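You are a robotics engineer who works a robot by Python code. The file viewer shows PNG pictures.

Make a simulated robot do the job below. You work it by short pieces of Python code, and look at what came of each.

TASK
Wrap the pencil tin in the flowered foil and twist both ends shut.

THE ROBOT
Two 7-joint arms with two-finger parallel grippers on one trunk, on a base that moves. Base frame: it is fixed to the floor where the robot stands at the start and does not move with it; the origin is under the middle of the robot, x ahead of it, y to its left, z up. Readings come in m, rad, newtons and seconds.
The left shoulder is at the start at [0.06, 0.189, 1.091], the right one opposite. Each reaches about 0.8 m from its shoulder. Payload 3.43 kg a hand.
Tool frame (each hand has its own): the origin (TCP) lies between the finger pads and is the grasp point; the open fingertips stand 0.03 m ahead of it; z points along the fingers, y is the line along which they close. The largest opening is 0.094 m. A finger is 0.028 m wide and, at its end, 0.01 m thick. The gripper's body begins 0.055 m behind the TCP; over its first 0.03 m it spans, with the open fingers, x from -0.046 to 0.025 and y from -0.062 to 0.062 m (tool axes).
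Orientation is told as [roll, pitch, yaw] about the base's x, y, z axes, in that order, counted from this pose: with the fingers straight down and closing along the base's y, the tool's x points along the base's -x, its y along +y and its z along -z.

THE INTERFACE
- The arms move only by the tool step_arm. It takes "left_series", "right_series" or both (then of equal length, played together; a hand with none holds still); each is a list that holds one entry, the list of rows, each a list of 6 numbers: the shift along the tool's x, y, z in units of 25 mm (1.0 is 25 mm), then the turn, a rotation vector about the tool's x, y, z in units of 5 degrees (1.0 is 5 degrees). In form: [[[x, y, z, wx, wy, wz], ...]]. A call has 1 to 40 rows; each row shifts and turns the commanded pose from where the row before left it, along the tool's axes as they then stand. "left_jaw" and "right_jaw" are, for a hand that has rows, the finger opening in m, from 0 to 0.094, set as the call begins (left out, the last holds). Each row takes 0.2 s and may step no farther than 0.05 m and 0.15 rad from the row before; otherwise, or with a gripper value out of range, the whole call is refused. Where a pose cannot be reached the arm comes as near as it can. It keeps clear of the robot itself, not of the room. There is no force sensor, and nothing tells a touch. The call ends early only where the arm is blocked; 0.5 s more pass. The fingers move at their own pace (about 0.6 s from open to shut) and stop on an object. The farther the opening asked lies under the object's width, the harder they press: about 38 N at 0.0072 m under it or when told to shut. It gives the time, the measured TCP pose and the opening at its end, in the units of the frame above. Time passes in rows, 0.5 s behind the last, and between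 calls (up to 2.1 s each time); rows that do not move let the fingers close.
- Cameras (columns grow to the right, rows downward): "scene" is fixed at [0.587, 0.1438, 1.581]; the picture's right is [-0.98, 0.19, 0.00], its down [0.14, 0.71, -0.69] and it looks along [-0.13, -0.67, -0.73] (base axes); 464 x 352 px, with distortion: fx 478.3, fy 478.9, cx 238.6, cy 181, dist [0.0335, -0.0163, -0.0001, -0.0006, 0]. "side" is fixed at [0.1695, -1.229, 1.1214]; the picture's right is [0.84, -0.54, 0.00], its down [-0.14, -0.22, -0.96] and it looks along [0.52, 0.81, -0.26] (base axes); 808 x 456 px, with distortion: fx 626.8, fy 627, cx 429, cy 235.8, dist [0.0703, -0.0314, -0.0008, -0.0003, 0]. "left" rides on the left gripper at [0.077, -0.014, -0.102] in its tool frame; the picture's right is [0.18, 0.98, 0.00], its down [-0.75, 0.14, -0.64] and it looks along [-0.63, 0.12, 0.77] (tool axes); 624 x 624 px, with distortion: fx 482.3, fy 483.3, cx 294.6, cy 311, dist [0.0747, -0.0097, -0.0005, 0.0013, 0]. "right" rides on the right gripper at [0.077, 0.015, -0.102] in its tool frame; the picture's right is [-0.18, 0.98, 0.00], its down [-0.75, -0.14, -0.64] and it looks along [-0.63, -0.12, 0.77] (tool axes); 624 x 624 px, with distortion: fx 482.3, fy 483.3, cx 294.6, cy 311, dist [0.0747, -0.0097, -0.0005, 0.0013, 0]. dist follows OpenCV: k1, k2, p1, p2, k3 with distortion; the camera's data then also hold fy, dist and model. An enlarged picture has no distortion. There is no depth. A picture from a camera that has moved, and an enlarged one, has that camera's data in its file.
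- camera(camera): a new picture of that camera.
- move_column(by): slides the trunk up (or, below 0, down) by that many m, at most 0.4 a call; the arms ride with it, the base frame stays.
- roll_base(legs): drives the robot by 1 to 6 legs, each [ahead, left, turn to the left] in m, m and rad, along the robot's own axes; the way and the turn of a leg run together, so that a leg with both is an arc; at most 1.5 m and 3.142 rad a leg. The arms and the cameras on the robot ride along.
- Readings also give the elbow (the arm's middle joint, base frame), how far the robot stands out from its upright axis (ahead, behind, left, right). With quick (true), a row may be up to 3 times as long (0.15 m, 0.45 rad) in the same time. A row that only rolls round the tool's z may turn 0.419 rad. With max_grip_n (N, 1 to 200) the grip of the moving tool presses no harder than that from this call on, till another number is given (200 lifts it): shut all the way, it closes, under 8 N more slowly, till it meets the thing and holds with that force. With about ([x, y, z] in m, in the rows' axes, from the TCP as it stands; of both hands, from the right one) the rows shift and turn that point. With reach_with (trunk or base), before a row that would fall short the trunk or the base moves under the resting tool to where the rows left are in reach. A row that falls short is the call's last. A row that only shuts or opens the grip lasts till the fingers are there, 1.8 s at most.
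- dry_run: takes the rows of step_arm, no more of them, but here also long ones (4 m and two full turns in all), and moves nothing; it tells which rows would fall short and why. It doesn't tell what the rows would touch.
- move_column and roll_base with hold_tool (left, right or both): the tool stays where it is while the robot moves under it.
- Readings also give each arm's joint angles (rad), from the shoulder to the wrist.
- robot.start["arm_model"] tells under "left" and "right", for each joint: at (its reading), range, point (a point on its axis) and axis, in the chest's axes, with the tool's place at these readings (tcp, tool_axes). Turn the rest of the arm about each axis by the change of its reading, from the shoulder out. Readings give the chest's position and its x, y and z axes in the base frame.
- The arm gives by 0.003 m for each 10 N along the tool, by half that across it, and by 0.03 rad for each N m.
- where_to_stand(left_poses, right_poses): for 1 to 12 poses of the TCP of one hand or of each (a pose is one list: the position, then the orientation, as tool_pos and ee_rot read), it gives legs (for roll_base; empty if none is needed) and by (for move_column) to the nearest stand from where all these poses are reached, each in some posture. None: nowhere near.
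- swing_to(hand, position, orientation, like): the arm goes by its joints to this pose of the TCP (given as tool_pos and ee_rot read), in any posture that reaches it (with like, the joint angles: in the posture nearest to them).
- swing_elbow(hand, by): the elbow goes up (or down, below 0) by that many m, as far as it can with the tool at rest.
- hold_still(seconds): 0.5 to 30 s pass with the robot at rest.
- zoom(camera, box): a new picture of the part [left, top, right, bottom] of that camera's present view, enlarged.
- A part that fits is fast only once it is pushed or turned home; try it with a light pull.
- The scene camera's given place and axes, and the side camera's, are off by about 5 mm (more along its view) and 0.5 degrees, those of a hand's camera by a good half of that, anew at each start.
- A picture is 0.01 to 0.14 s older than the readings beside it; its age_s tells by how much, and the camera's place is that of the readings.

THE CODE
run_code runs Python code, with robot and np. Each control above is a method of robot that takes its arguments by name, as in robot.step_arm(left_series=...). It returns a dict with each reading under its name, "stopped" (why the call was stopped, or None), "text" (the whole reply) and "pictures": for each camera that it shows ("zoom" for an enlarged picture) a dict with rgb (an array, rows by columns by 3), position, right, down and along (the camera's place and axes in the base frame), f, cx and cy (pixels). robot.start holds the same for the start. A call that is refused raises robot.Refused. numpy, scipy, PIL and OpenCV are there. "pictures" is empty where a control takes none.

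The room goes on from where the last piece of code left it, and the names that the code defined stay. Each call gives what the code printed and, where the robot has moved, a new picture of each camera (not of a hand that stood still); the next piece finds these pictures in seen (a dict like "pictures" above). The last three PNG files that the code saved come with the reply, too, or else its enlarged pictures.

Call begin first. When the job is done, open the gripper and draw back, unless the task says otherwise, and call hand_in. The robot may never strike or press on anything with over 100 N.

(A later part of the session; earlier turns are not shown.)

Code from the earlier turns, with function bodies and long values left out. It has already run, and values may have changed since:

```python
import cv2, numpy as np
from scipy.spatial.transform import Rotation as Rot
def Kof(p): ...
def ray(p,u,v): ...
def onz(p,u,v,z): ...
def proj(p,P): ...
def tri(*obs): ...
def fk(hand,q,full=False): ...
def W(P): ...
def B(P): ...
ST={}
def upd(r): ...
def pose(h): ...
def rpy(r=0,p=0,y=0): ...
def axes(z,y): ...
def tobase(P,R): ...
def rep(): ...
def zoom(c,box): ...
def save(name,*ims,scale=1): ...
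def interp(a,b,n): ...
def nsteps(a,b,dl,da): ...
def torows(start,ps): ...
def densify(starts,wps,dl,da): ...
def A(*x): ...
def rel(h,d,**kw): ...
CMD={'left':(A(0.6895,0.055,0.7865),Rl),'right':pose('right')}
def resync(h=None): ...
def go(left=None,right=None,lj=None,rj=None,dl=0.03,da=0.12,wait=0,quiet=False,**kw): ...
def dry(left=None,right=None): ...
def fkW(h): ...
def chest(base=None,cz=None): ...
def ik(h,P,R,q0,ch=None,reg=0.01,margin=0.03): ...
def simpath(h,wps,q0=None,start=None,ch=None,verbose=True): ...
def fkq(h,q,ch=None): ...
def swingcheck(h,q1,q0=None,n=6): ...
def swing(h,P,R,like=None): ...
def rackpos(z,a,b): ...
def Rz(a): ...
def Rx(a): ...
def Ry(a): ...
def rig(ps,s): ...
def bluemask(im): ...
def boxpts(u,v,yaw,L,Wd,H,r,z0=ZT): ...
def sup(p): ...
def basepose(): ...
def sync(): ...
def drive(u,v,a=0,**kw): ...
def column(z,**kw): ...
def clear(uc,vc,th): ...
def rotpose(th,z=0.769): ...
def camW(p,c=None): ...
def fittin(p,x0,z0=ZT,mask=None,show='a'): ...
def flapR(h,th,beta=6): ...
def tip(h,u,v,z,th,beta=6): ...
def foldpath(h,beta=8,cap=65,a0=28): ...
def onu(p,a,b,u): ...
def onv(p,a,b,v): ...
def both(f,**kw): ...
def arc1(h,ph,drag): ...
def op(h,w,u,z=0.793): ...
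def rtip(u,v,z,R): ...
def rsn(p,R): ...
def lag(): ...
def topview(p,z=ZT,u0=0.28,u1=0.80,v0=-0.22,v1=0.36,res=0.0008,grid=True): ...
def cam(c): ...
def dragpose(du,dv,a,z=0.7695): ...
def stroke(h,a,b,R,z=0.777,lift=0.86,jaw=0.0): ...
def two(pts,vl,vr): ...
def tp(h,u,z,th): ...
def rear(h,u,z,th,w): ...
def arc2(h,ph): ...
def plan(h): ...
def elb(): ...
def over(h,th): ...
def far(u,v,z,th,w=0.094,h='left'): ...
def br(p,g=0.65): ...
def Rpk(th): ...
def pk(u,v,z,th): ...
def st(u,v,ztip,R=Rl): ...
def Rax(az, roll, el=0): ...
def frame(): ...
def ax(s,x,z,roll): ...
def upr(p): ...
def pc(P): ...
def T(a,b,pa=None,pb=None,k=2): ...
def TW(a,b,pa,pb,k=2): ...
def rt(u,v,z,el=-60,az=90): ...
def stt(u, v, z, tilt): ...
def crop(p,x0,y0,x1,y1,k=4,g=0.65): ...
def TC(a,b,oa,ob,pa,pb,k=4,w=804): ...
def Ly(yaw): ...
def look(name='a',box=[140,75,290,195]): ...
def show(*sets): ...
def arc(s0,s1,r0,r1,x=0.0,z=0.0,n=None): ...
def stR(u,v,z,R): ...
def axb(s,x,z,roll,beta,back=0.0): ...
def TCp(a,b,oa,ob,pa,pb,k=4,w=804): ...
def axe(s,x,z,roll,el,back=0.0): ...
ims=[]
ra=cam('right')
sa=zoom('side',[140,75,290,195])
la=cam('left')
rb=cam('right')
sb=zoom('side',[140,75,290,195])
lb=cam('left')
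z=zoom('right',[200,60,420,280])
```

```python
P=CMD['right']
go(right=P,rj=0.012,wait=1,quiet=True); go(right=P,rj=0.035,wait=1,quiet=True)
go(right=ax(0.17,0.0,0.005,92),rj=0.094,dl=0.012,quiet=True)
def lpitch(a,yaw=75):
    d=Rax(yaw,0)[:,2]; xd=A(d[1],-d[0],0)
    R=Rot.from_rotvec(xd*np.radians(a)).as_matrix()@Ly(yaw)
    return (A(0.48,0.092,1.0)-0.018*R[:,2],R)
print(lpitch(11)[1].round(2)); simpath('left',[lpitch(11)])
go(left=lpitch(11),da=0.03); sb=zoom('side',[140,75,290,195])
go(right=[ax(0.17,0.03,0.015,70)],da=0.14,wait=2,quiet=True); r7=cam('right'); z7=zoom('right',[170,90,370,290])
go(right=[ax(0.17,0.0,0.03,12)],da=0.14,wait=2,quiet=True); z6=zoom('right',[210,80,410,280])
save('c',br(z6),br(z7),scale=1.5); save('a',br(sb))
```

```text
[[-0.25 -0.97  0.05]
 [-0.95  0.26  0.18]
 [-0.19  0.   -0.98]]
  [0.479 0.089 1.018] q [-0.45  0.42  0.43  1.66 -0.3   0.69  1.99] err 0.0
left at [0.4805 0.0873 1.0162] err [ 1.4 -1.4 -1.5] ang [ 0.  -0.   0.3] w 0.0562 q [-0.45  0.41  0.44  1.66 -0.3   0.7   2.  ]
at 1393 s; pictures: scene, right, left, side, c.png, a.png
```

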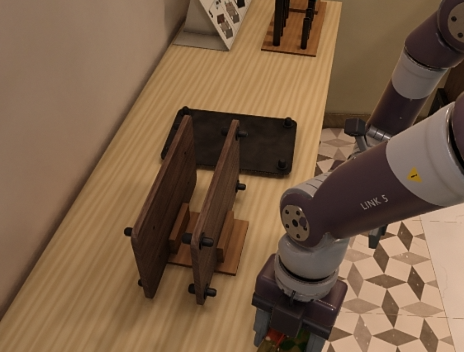

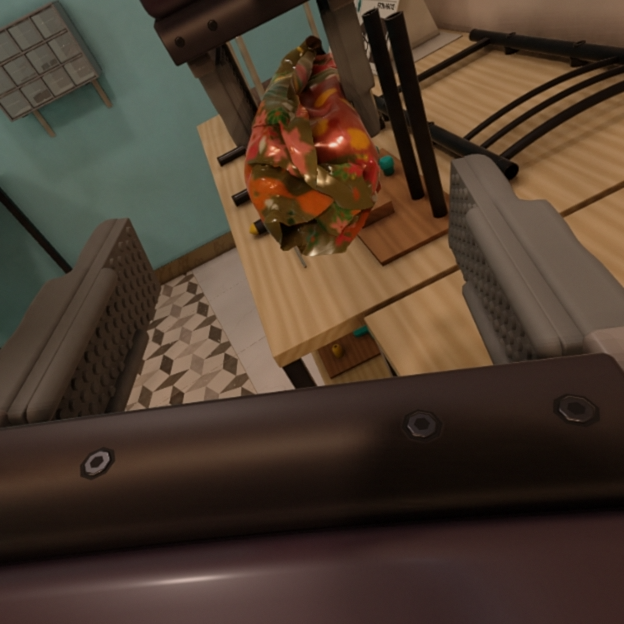

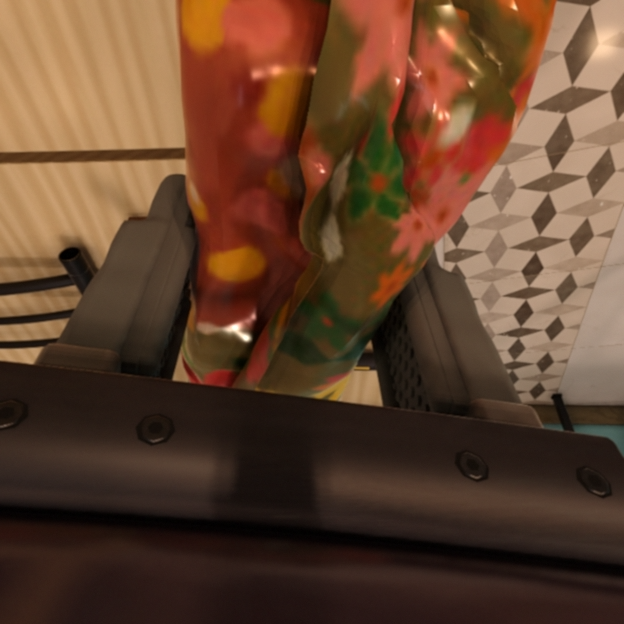

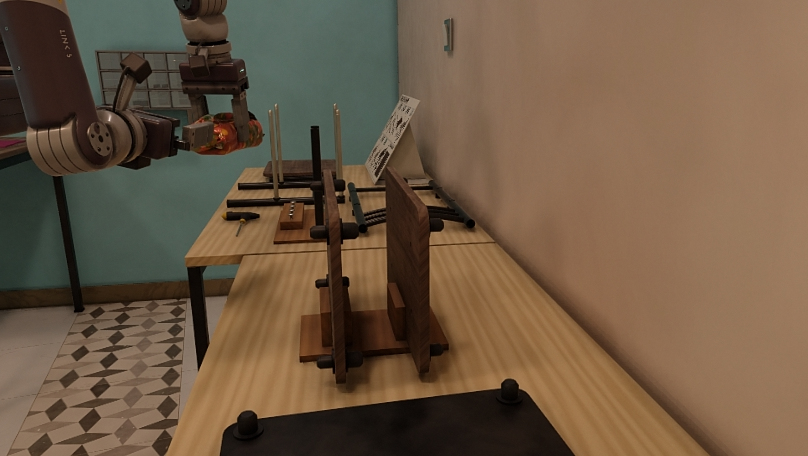

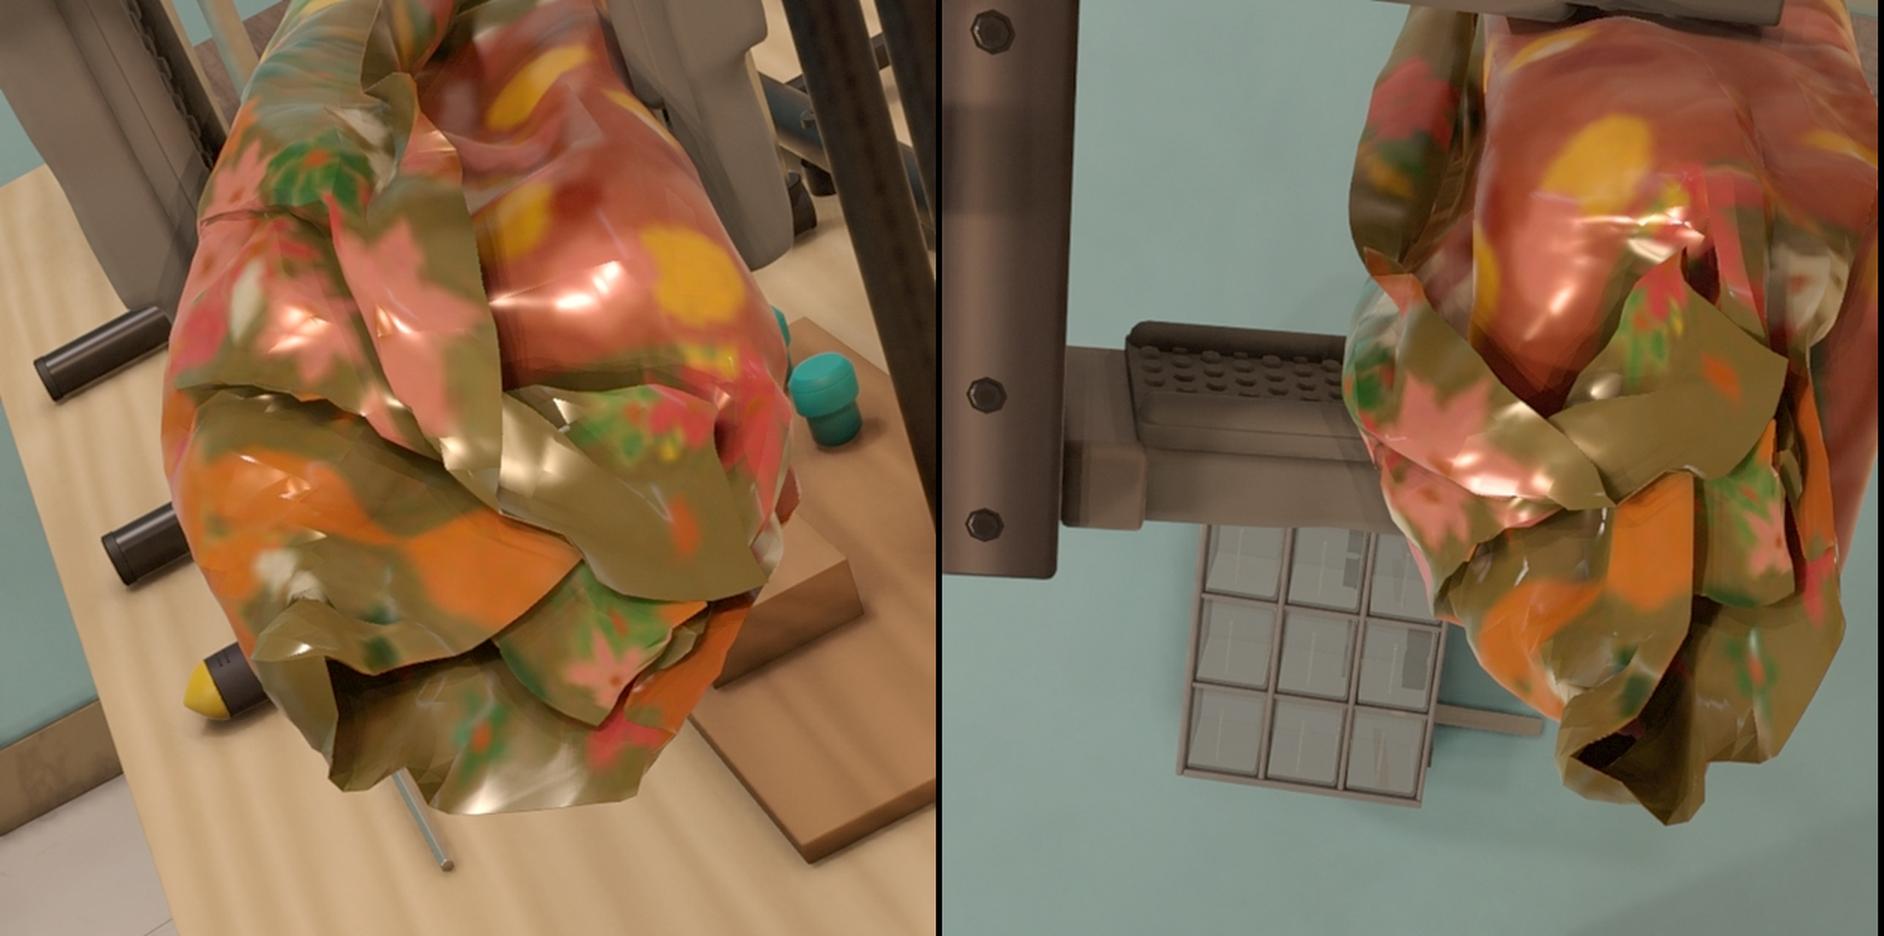

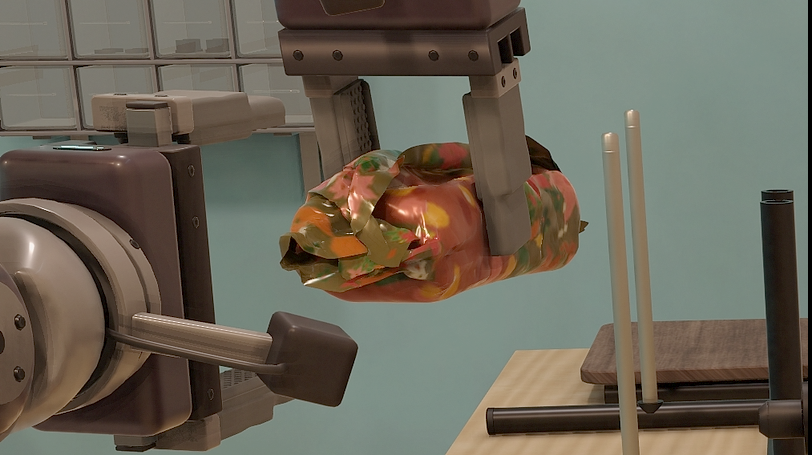

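```python
for n,a,b in [('yellow',(690,272),(1598,160)),('corner',(765,583),(1788,357)),('orangespot',(683,526),(1720,378)),('flapk',(498,510),(1610,508)),('rimfar',(713,403),(1683,252)),('orangetip',(581,560),(1694,472)),('innerpink',(602,725),(1793,595)),('green',(480,735),(1757,667)),('rimk',(637,795),(1845,625)),('seam',(345,792),(1665,824)),('greenfl',(320,170),(1368,385)),('darkgreen',(380,655),(1636,690))]:
    print(n,T(a,(b[0]-942,b[1]),z6,z7,k=1.5))
```

```text
yellow (array([0.056, 0.026, 0.008]), array([0.0007, 0.0007]))
corner (array([ 0.095,  0.024, -0.01 ]), array([0.0006, 0.0006]))
orangespot (array([ 0.087,  0.017, -0.005]), array([0.0003, 0.0003]))
flapk (array([0.084, 0.   , 0.002]), array([0.0004, 0.0004]))
rimfar (array([ 0.072,  0.024, -0.001]), array([0.0002, 0.0002]))
orangetip (array([ 0.086,  0.006, -0.005]), array([0.0005, 0.0005]))
innerpink (array([ 0.104,  0.004, -0.015]), array([0.0002, 0.0002]))
green (array([ 0.097, -0.009, -0.015]), array([0.0005, 0.0005]))
rimk (array([ 0.112,  0.006, -0.019]), array([0.0004, 0.0004]))
seam (array([ 0.111, -0.021, -0.007]), array([0.001, 0.001]))
greenfl (array([ 0.042, -0.009,  0.029]), array([0.0003, 0.0003]))
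darkgreen (array([ 0.094, -0.016, -0.003]), array([0.0006, 0.0006]))
at 1393 s; pictures: none, as the robot has not moved
```

```python
P=ax(0.079,0.001,-0.002,12)
go(right=ax(0.14,0.001,-0.002,12),dl=0.02,quiet=True)
go(right=P,rj=0.075,dl=0.01,quiet=True); ims=[]
for j in (0.06,0.048,0.038,0.030):
    go(right=P,rj=j,wait=1,quiet=True); ims.append(br(zoom('right',[160,60,420,320])))
save('b',ims[0],ims[2],ims[3]); save('a',br(zoom('side',[140,75,290,195])),br(cam('left')))
```

```text
at 1400 s; pictures: scene, right, side, b.png, a.png
```

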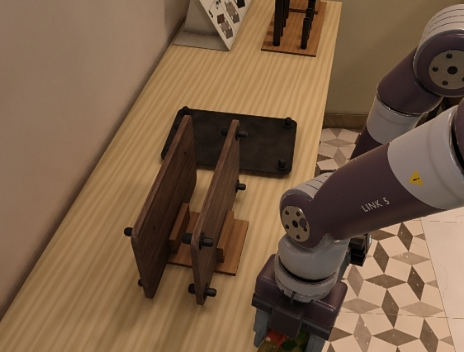

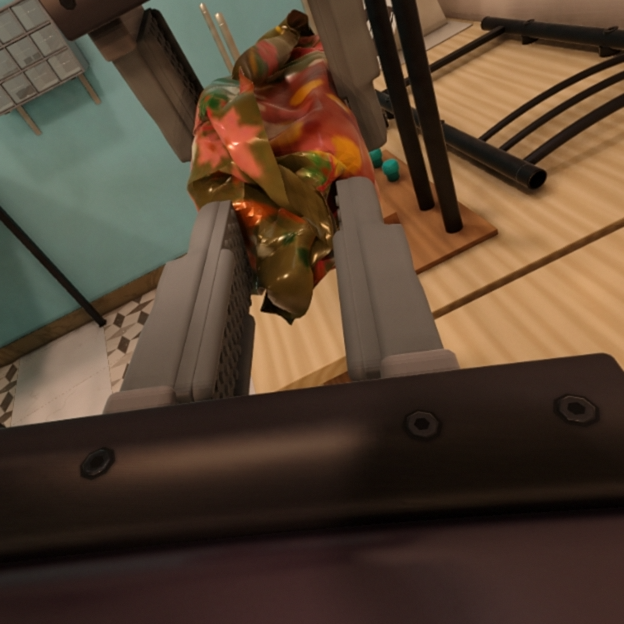

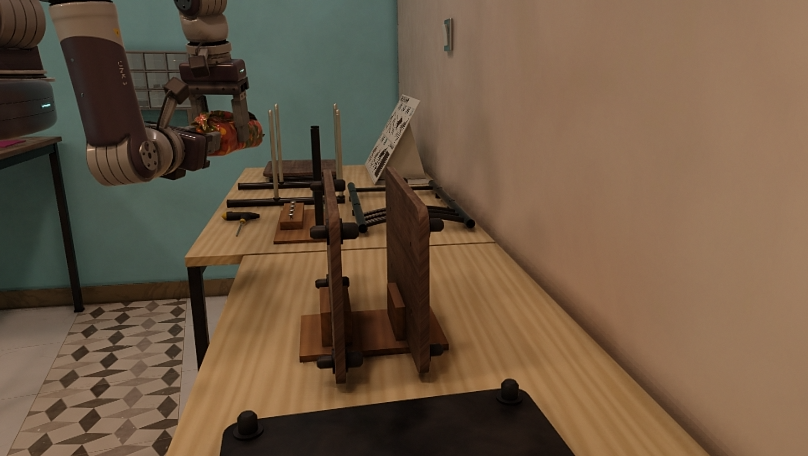

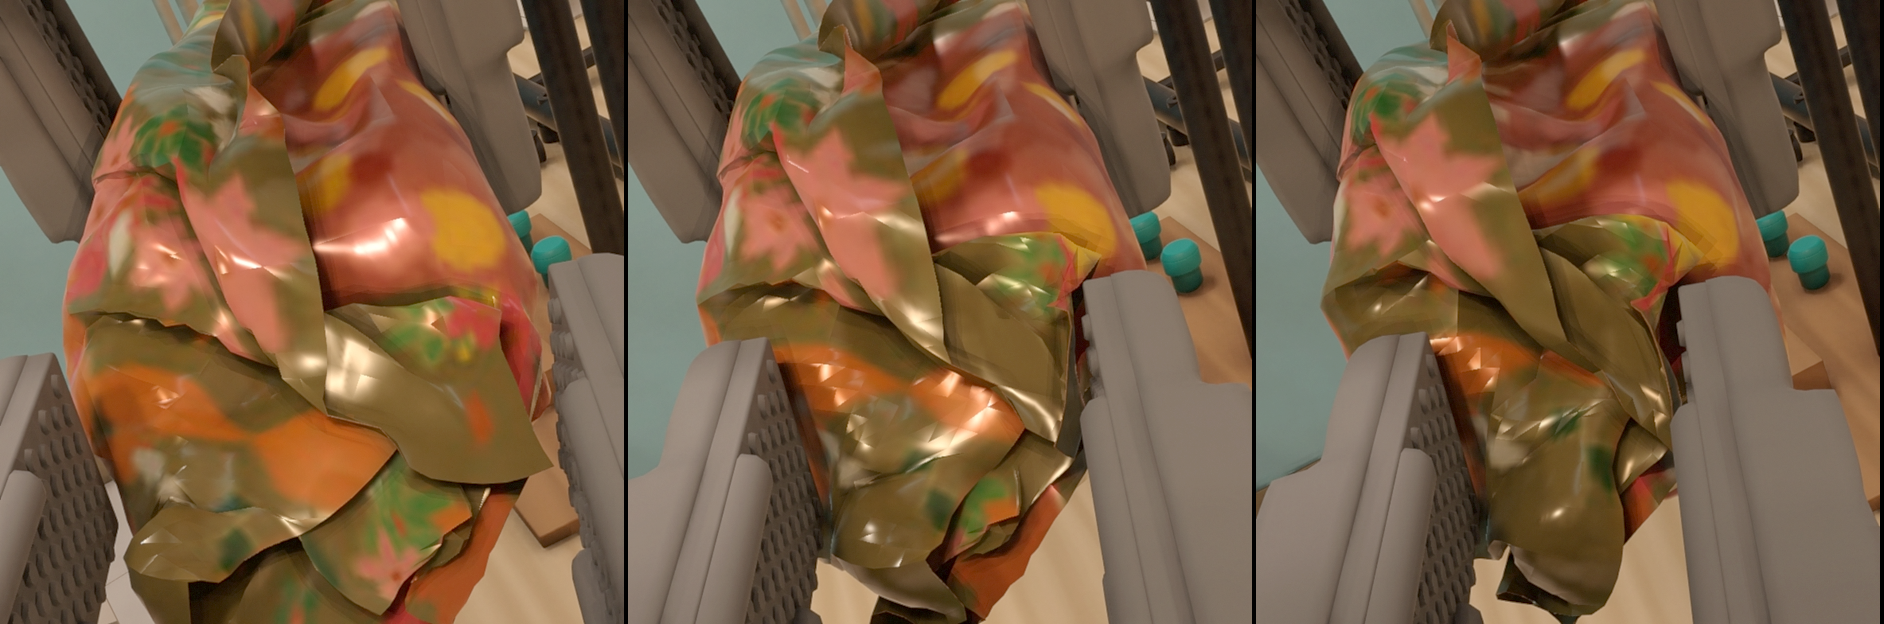

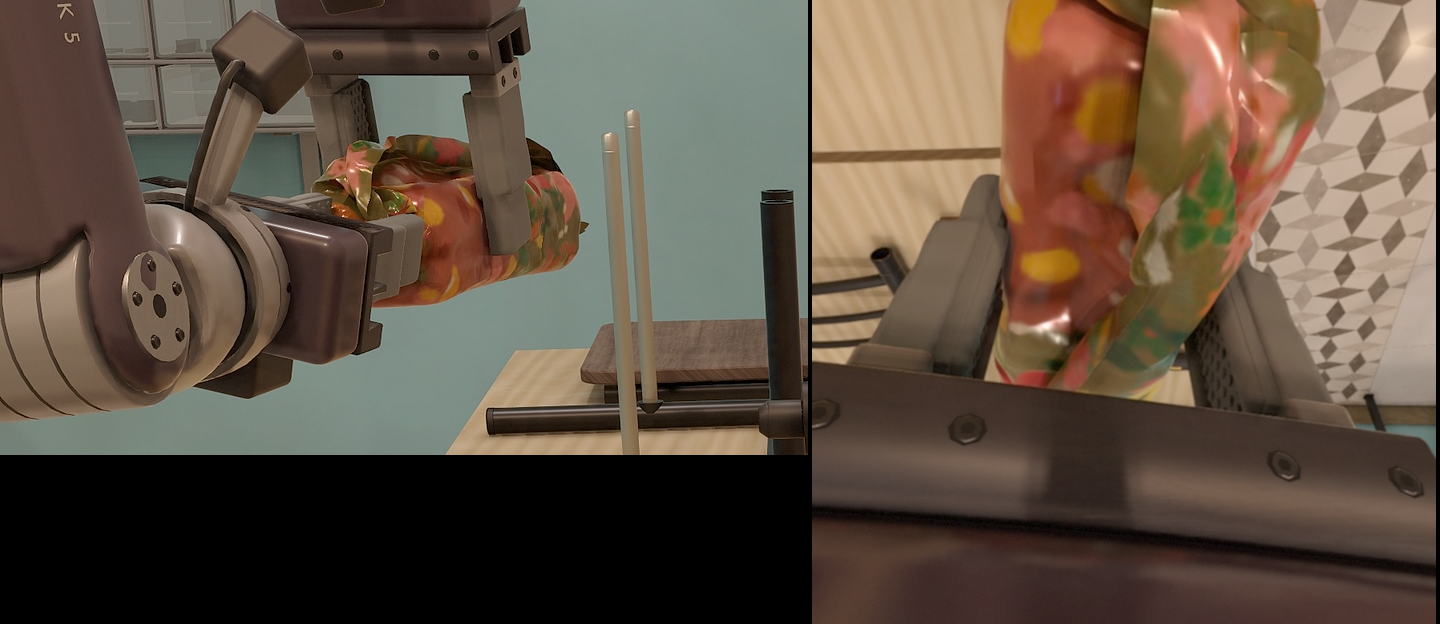

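```python
ims=[]
for j in (0.023,0.017,0.012,0.008,0.0045):
    go(right=P,rj=j,wait=1,quiet=True); print(j,ST['right_gripper_width'])
    if j in (0.017,0.0045): ims.append(br(zoom('right',[160,60,420,320])))
go(right=ax(0.088,0.001,-0.002,12),dl=0.0015,quiet=True); ims.append(br(zoom('right',[160,60,420,320]))); print(pose('left')[0]-CMD['left'][0],ST['right_gripper_width'])
save('b',*ims); save('a',br(zoom('side',[140,75,290,195])),br(cam('left')))
```

```text
0.023 0.0229
0.017 0.0162
0.012 0.011
0.008 0.0068
0.0045 0.0044
[ 0.0015 -0.0008  0.    ] 0.0044
at 1406 s; pictures: scene, right, side, b.png, a.png
```

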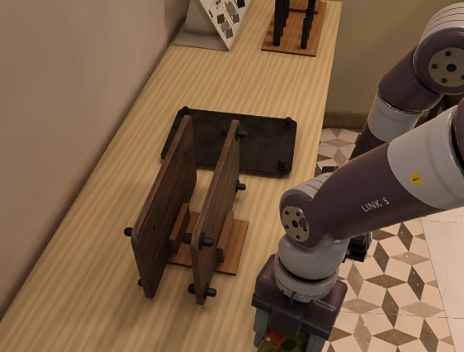

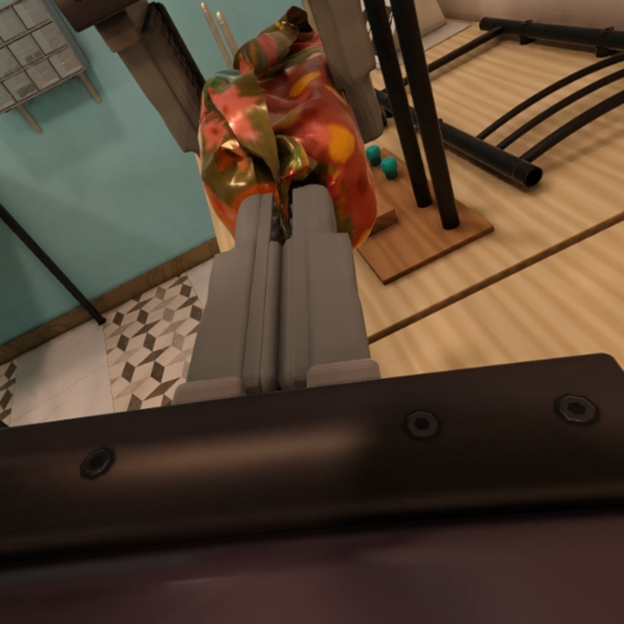

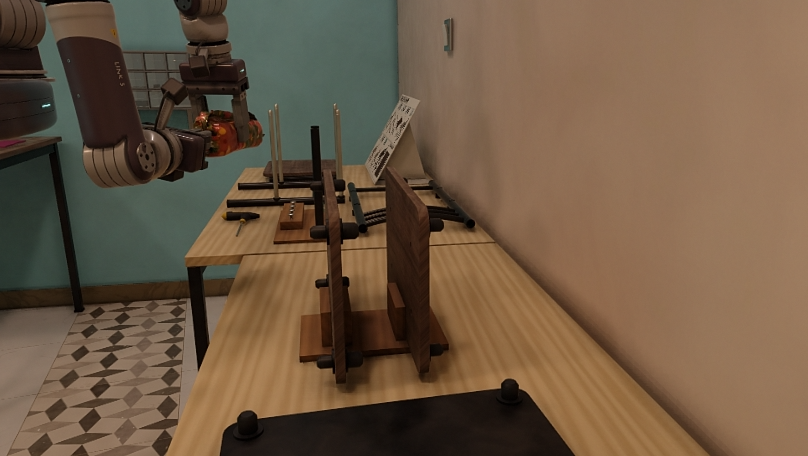

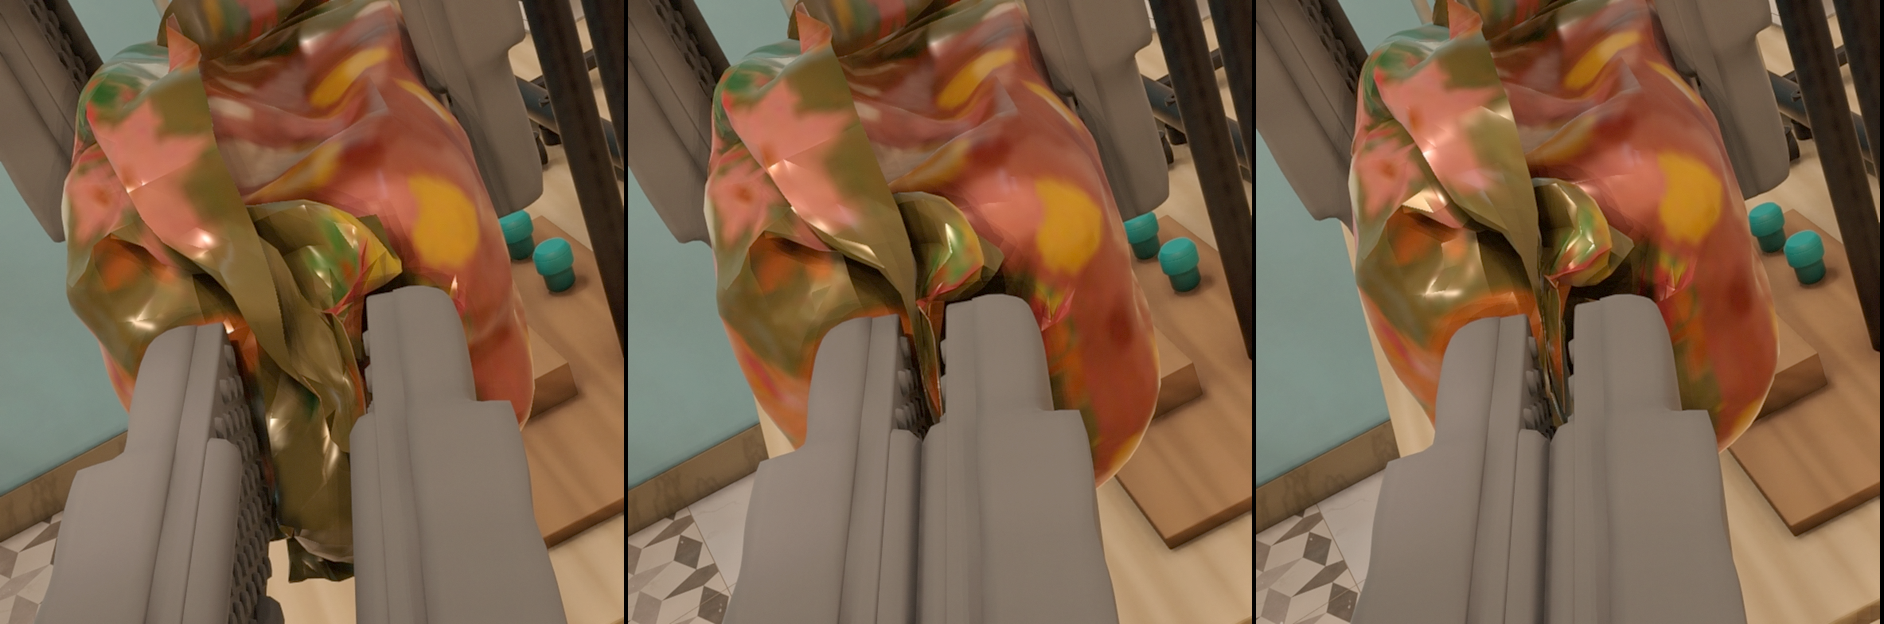

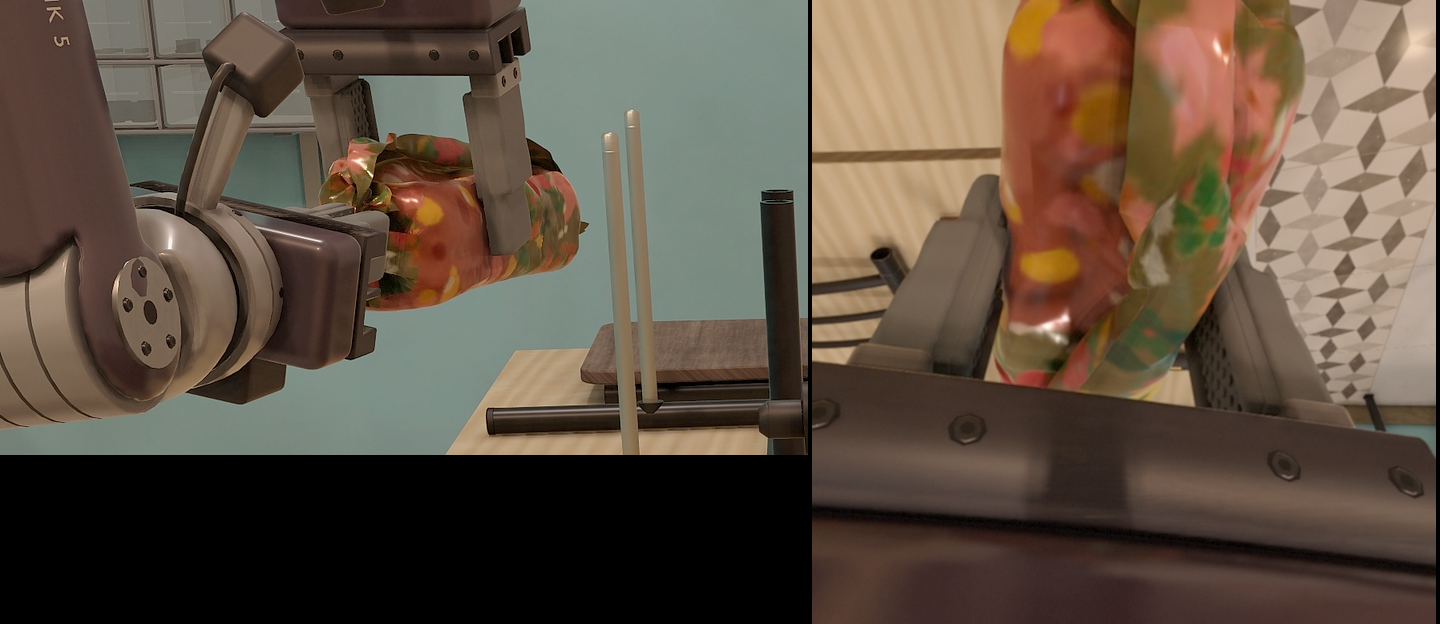

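```python
go(right=ax(0.088,0.001,-0.002,12),rj=0.001,wait=2,quiet=True); print(ST['right_gripper_width'])
go(right=ax(0.093,0.001,-0.002,12),dl=0.0015,quiet=True); za=zoom('right',[160,60,420,320])
go(right=arc(0.093,0.091,12,90,z=-0.002),da=0.08,quiet=True); zb=zoom('right',[160,60,420,320]); sa=zoom('side',[140,75,290,195]); print(pose('left')[0]-CMD['left'][0],ST['right_gripper_width'])
go(right=arc(0.091,0.086,90,170,z=-0.002),da=0.08,quiet=True); zc=zoom('right',[160,60,420,320]); sb=zoom('side',[140,75,290,195]); print(pose('left')[0]-CMD['left'][0],ST['right_gripper_width'])
save('b',br(za),br(zb),br(zc)); save('a',br(sa),br(sb)); save('c',br(cam('left')))
```

```text
0.0019
[ 0.0014 -0.0009  0.0002] 0.0019
[ 0.0017 -0.0002 -0.0006] 0.0018
at 1417 s; pictures: scene, right, side, b.png, a.png, c.png
```

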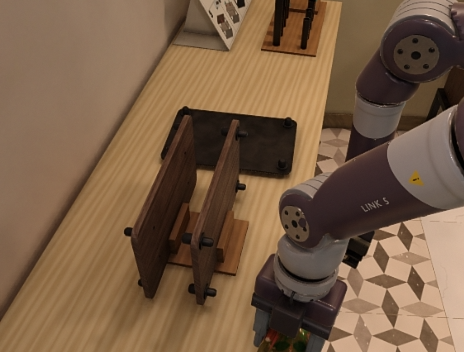

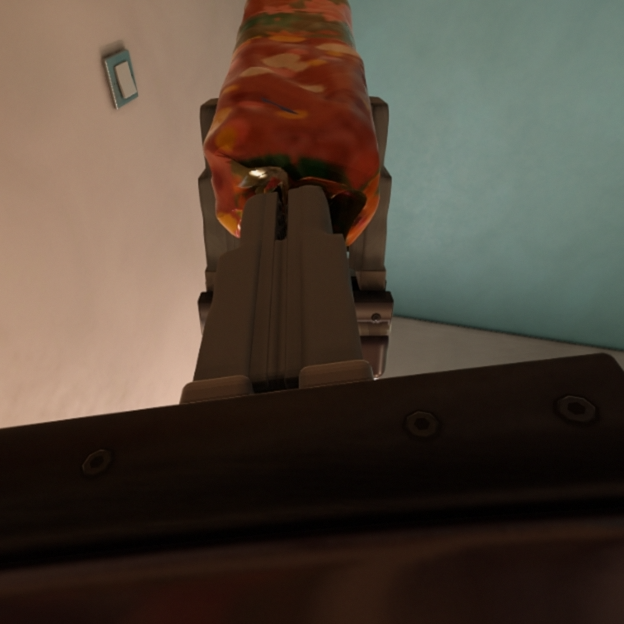

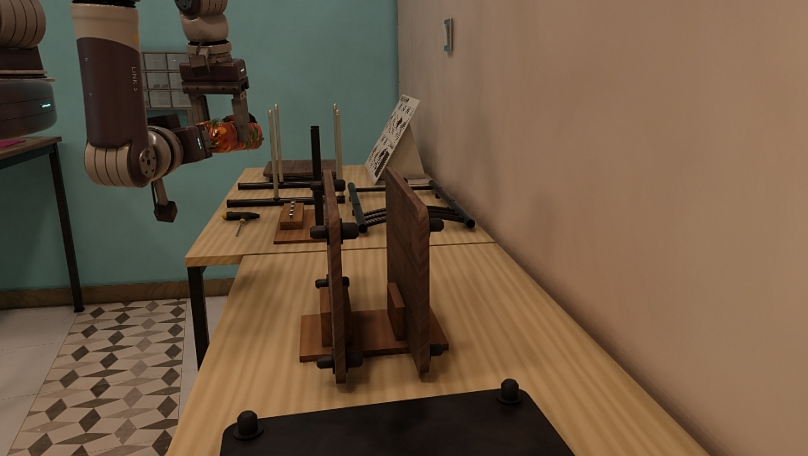

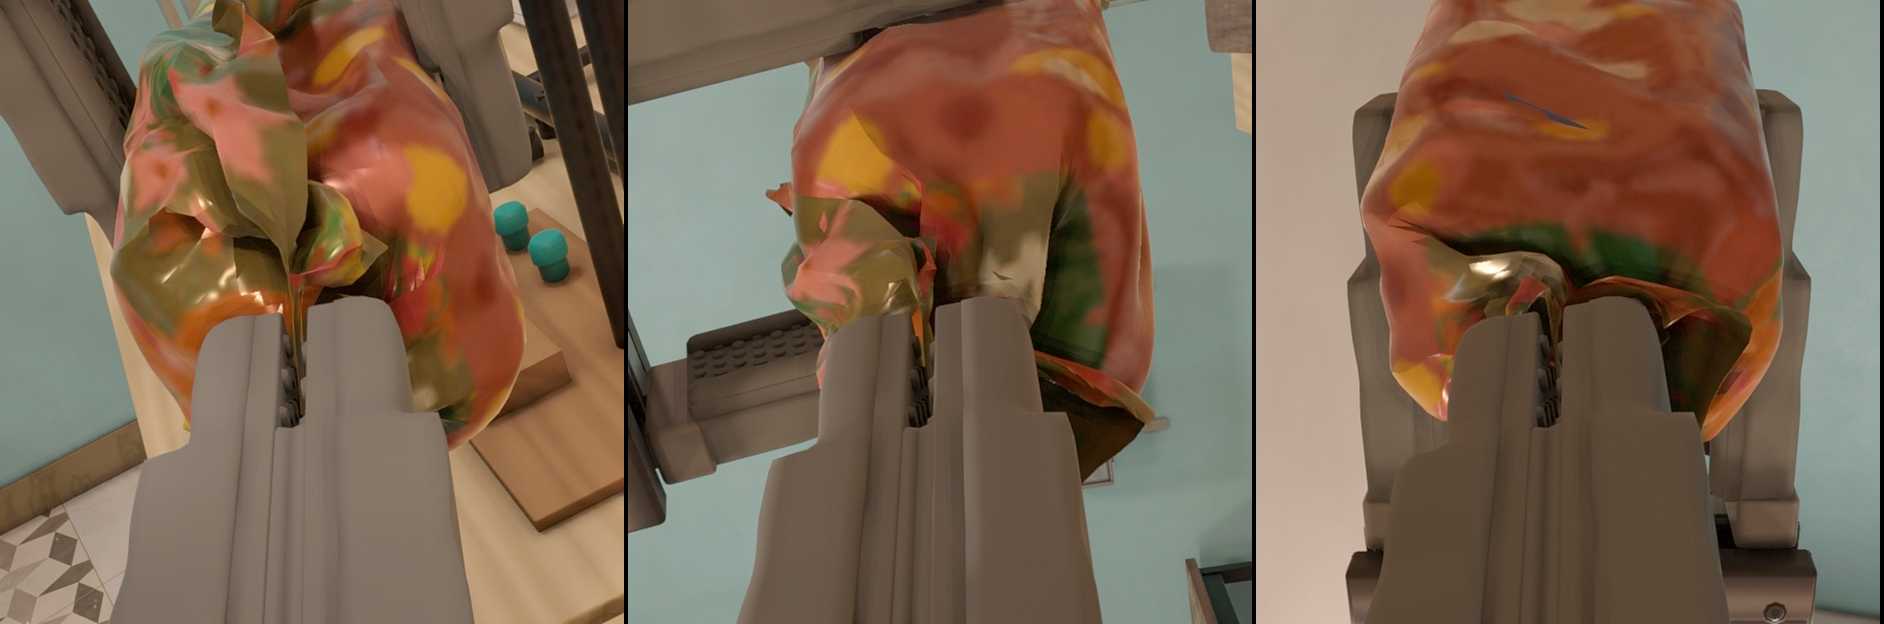

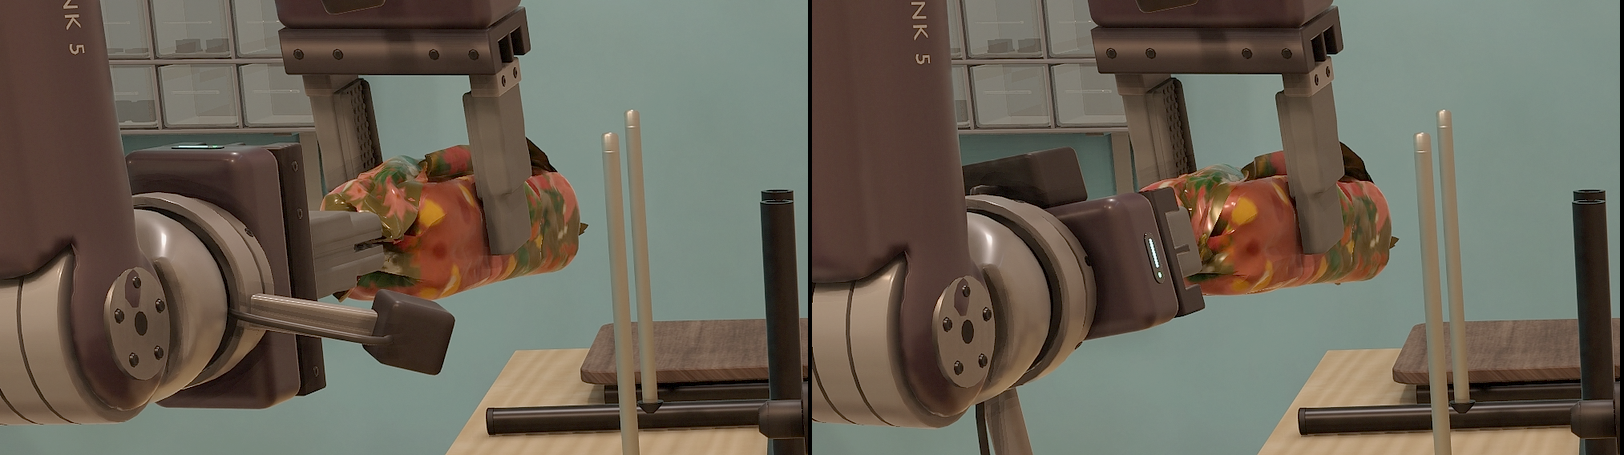

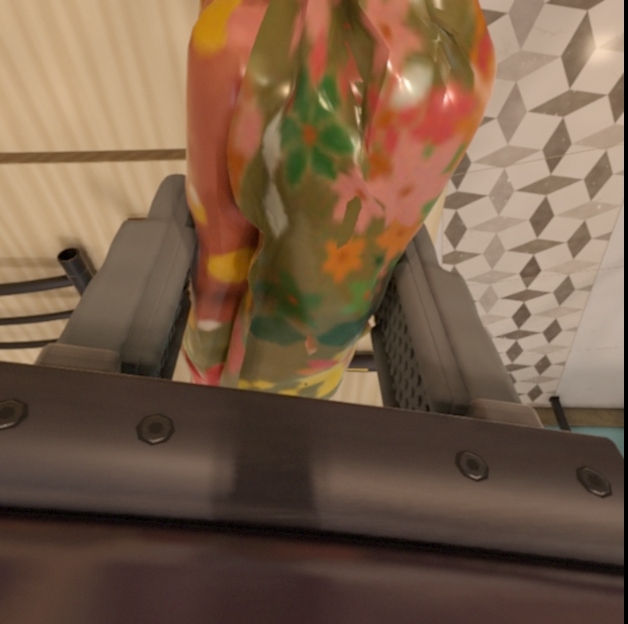

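```python
go(right=ax(0.081,0,-0.002,170),dl=0.002,quiet=True); za=zoom('right',[160,60,420,320])
go(right=arc(0.081,0.078,170,258,z=-0.002),da=0.08,quiet=True); zb=zoom('right',[160,60,420,320]); sa=zoom('side',[140,75,290,195]); la=cam('left'); print(pose('left')[0]-CMD['left'][0],ST['right_gripper_width'])
save('b',br(za),br(zb),br(la)); save('a',br(sa))
```

```text
[ 0.0016  0.0001 -0.0008] 0.0018
at 1423 s; pictures: scene, right, side, b.png, a.png
```

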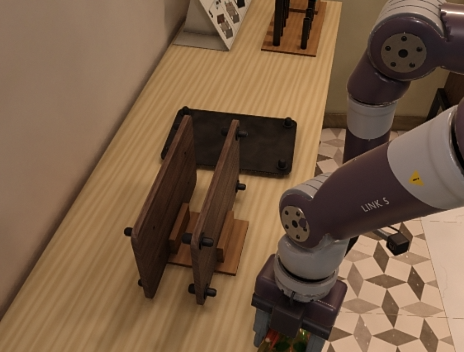

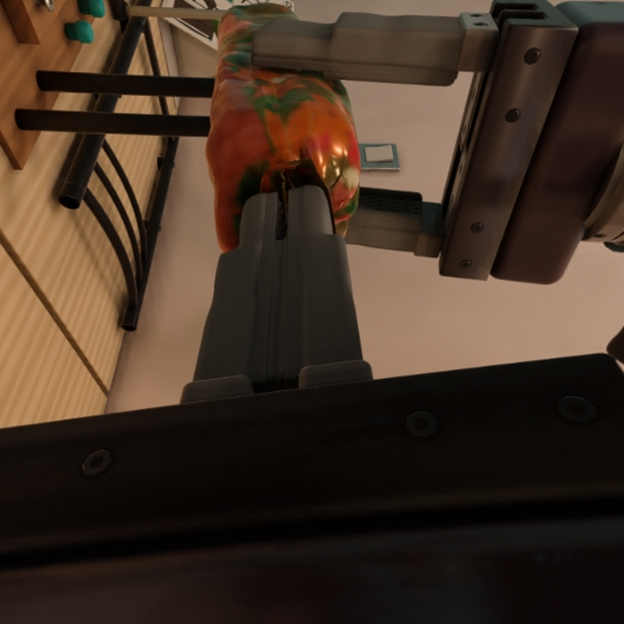

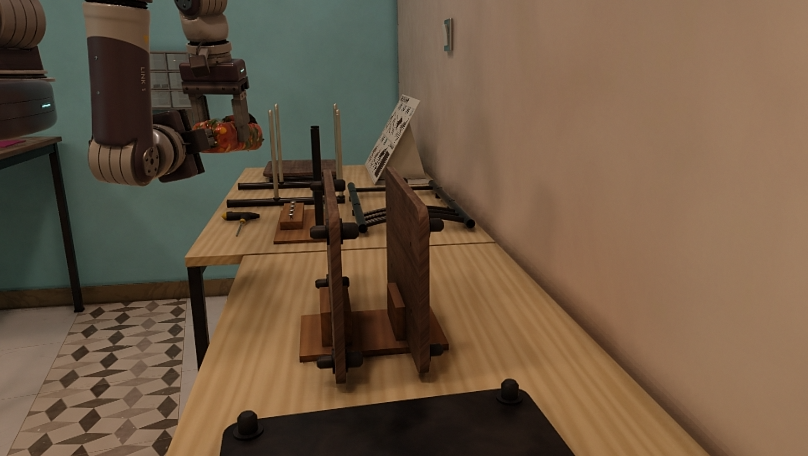

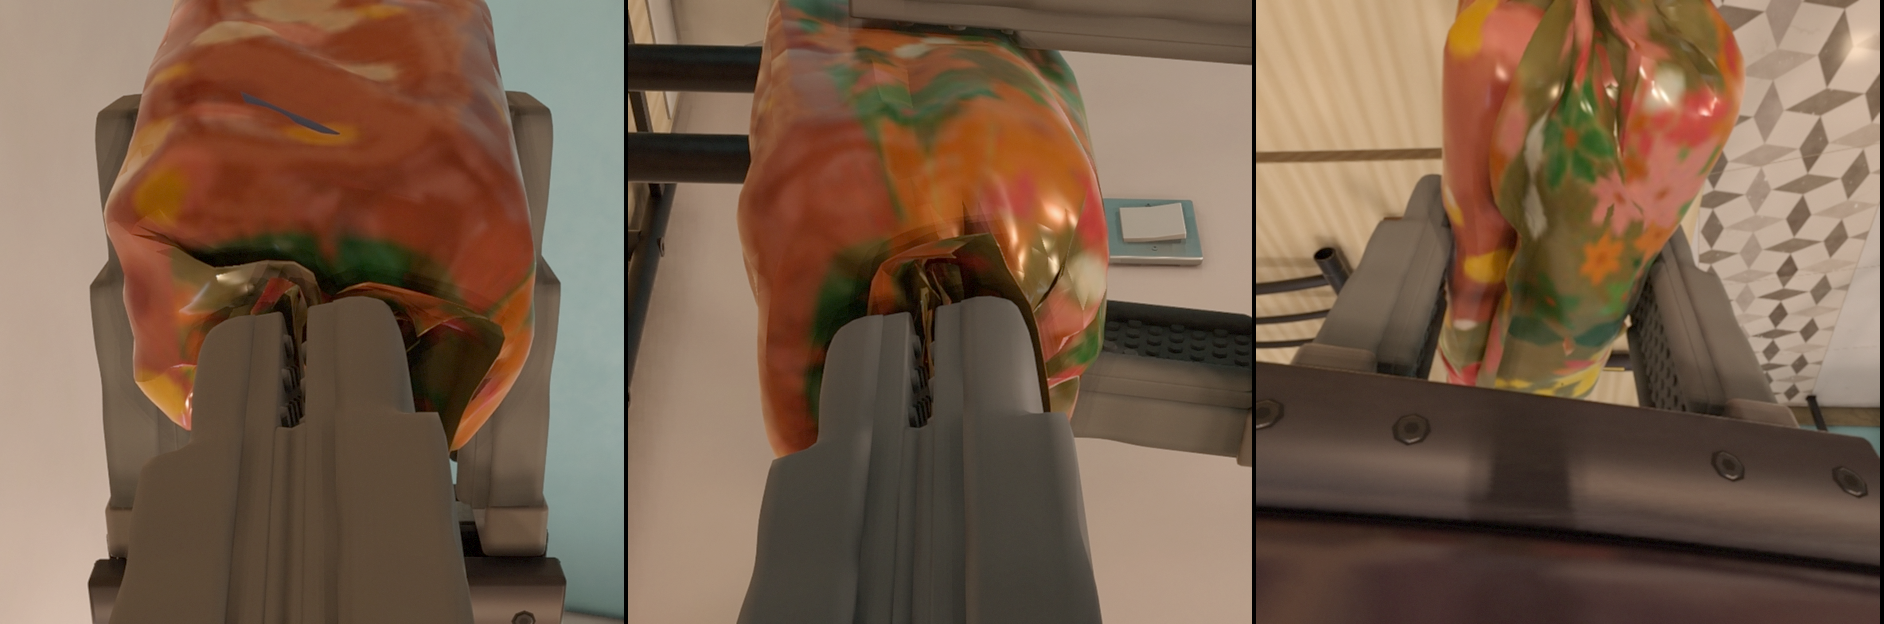

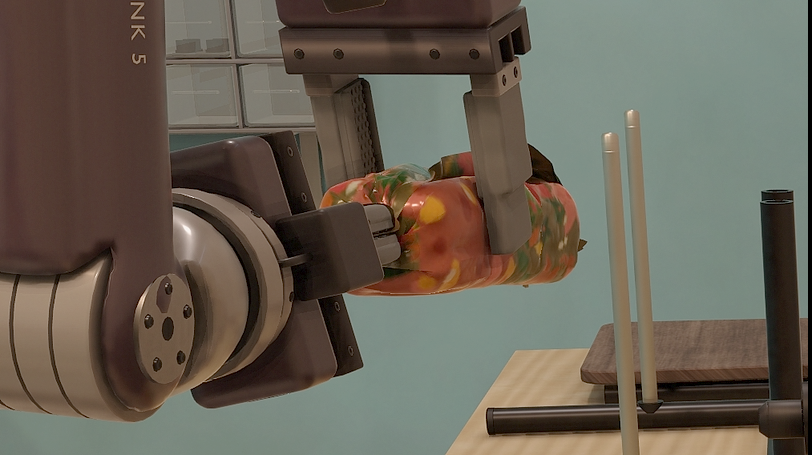

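```python
go(right=arc(0.078,0.079,258,345,z=-0.002),da=0.08,quiet=True); za=zoom('right',[160,60,420,320]); la=cam('left'); print(pose('left')[0]-CMD['left'][0],ST['right_gripper_width'])
go(right=ax(0.083,0,-0.002,345),dl=0.0015,quiet=True); zb=zoom('right',[160,60,420,320])
P=CMD['right']
go(right=P,rj=0.008,wait=1,quiet=True)
go(right=ax(0.086,0,-0.002,345),rj=0.018,wait=2,quiet=True); zc=zoom('right',[160,60,420,320])
save('b',br(za),br(zb),br(zc)); save('a',br(zoom('side',[140,75,290,195])),br(la))
```

```text
[-0.0001 -0.001  -0.0009] 0.0018
at 1429 s; pictures: scene, right, side, b.png, a.png
```

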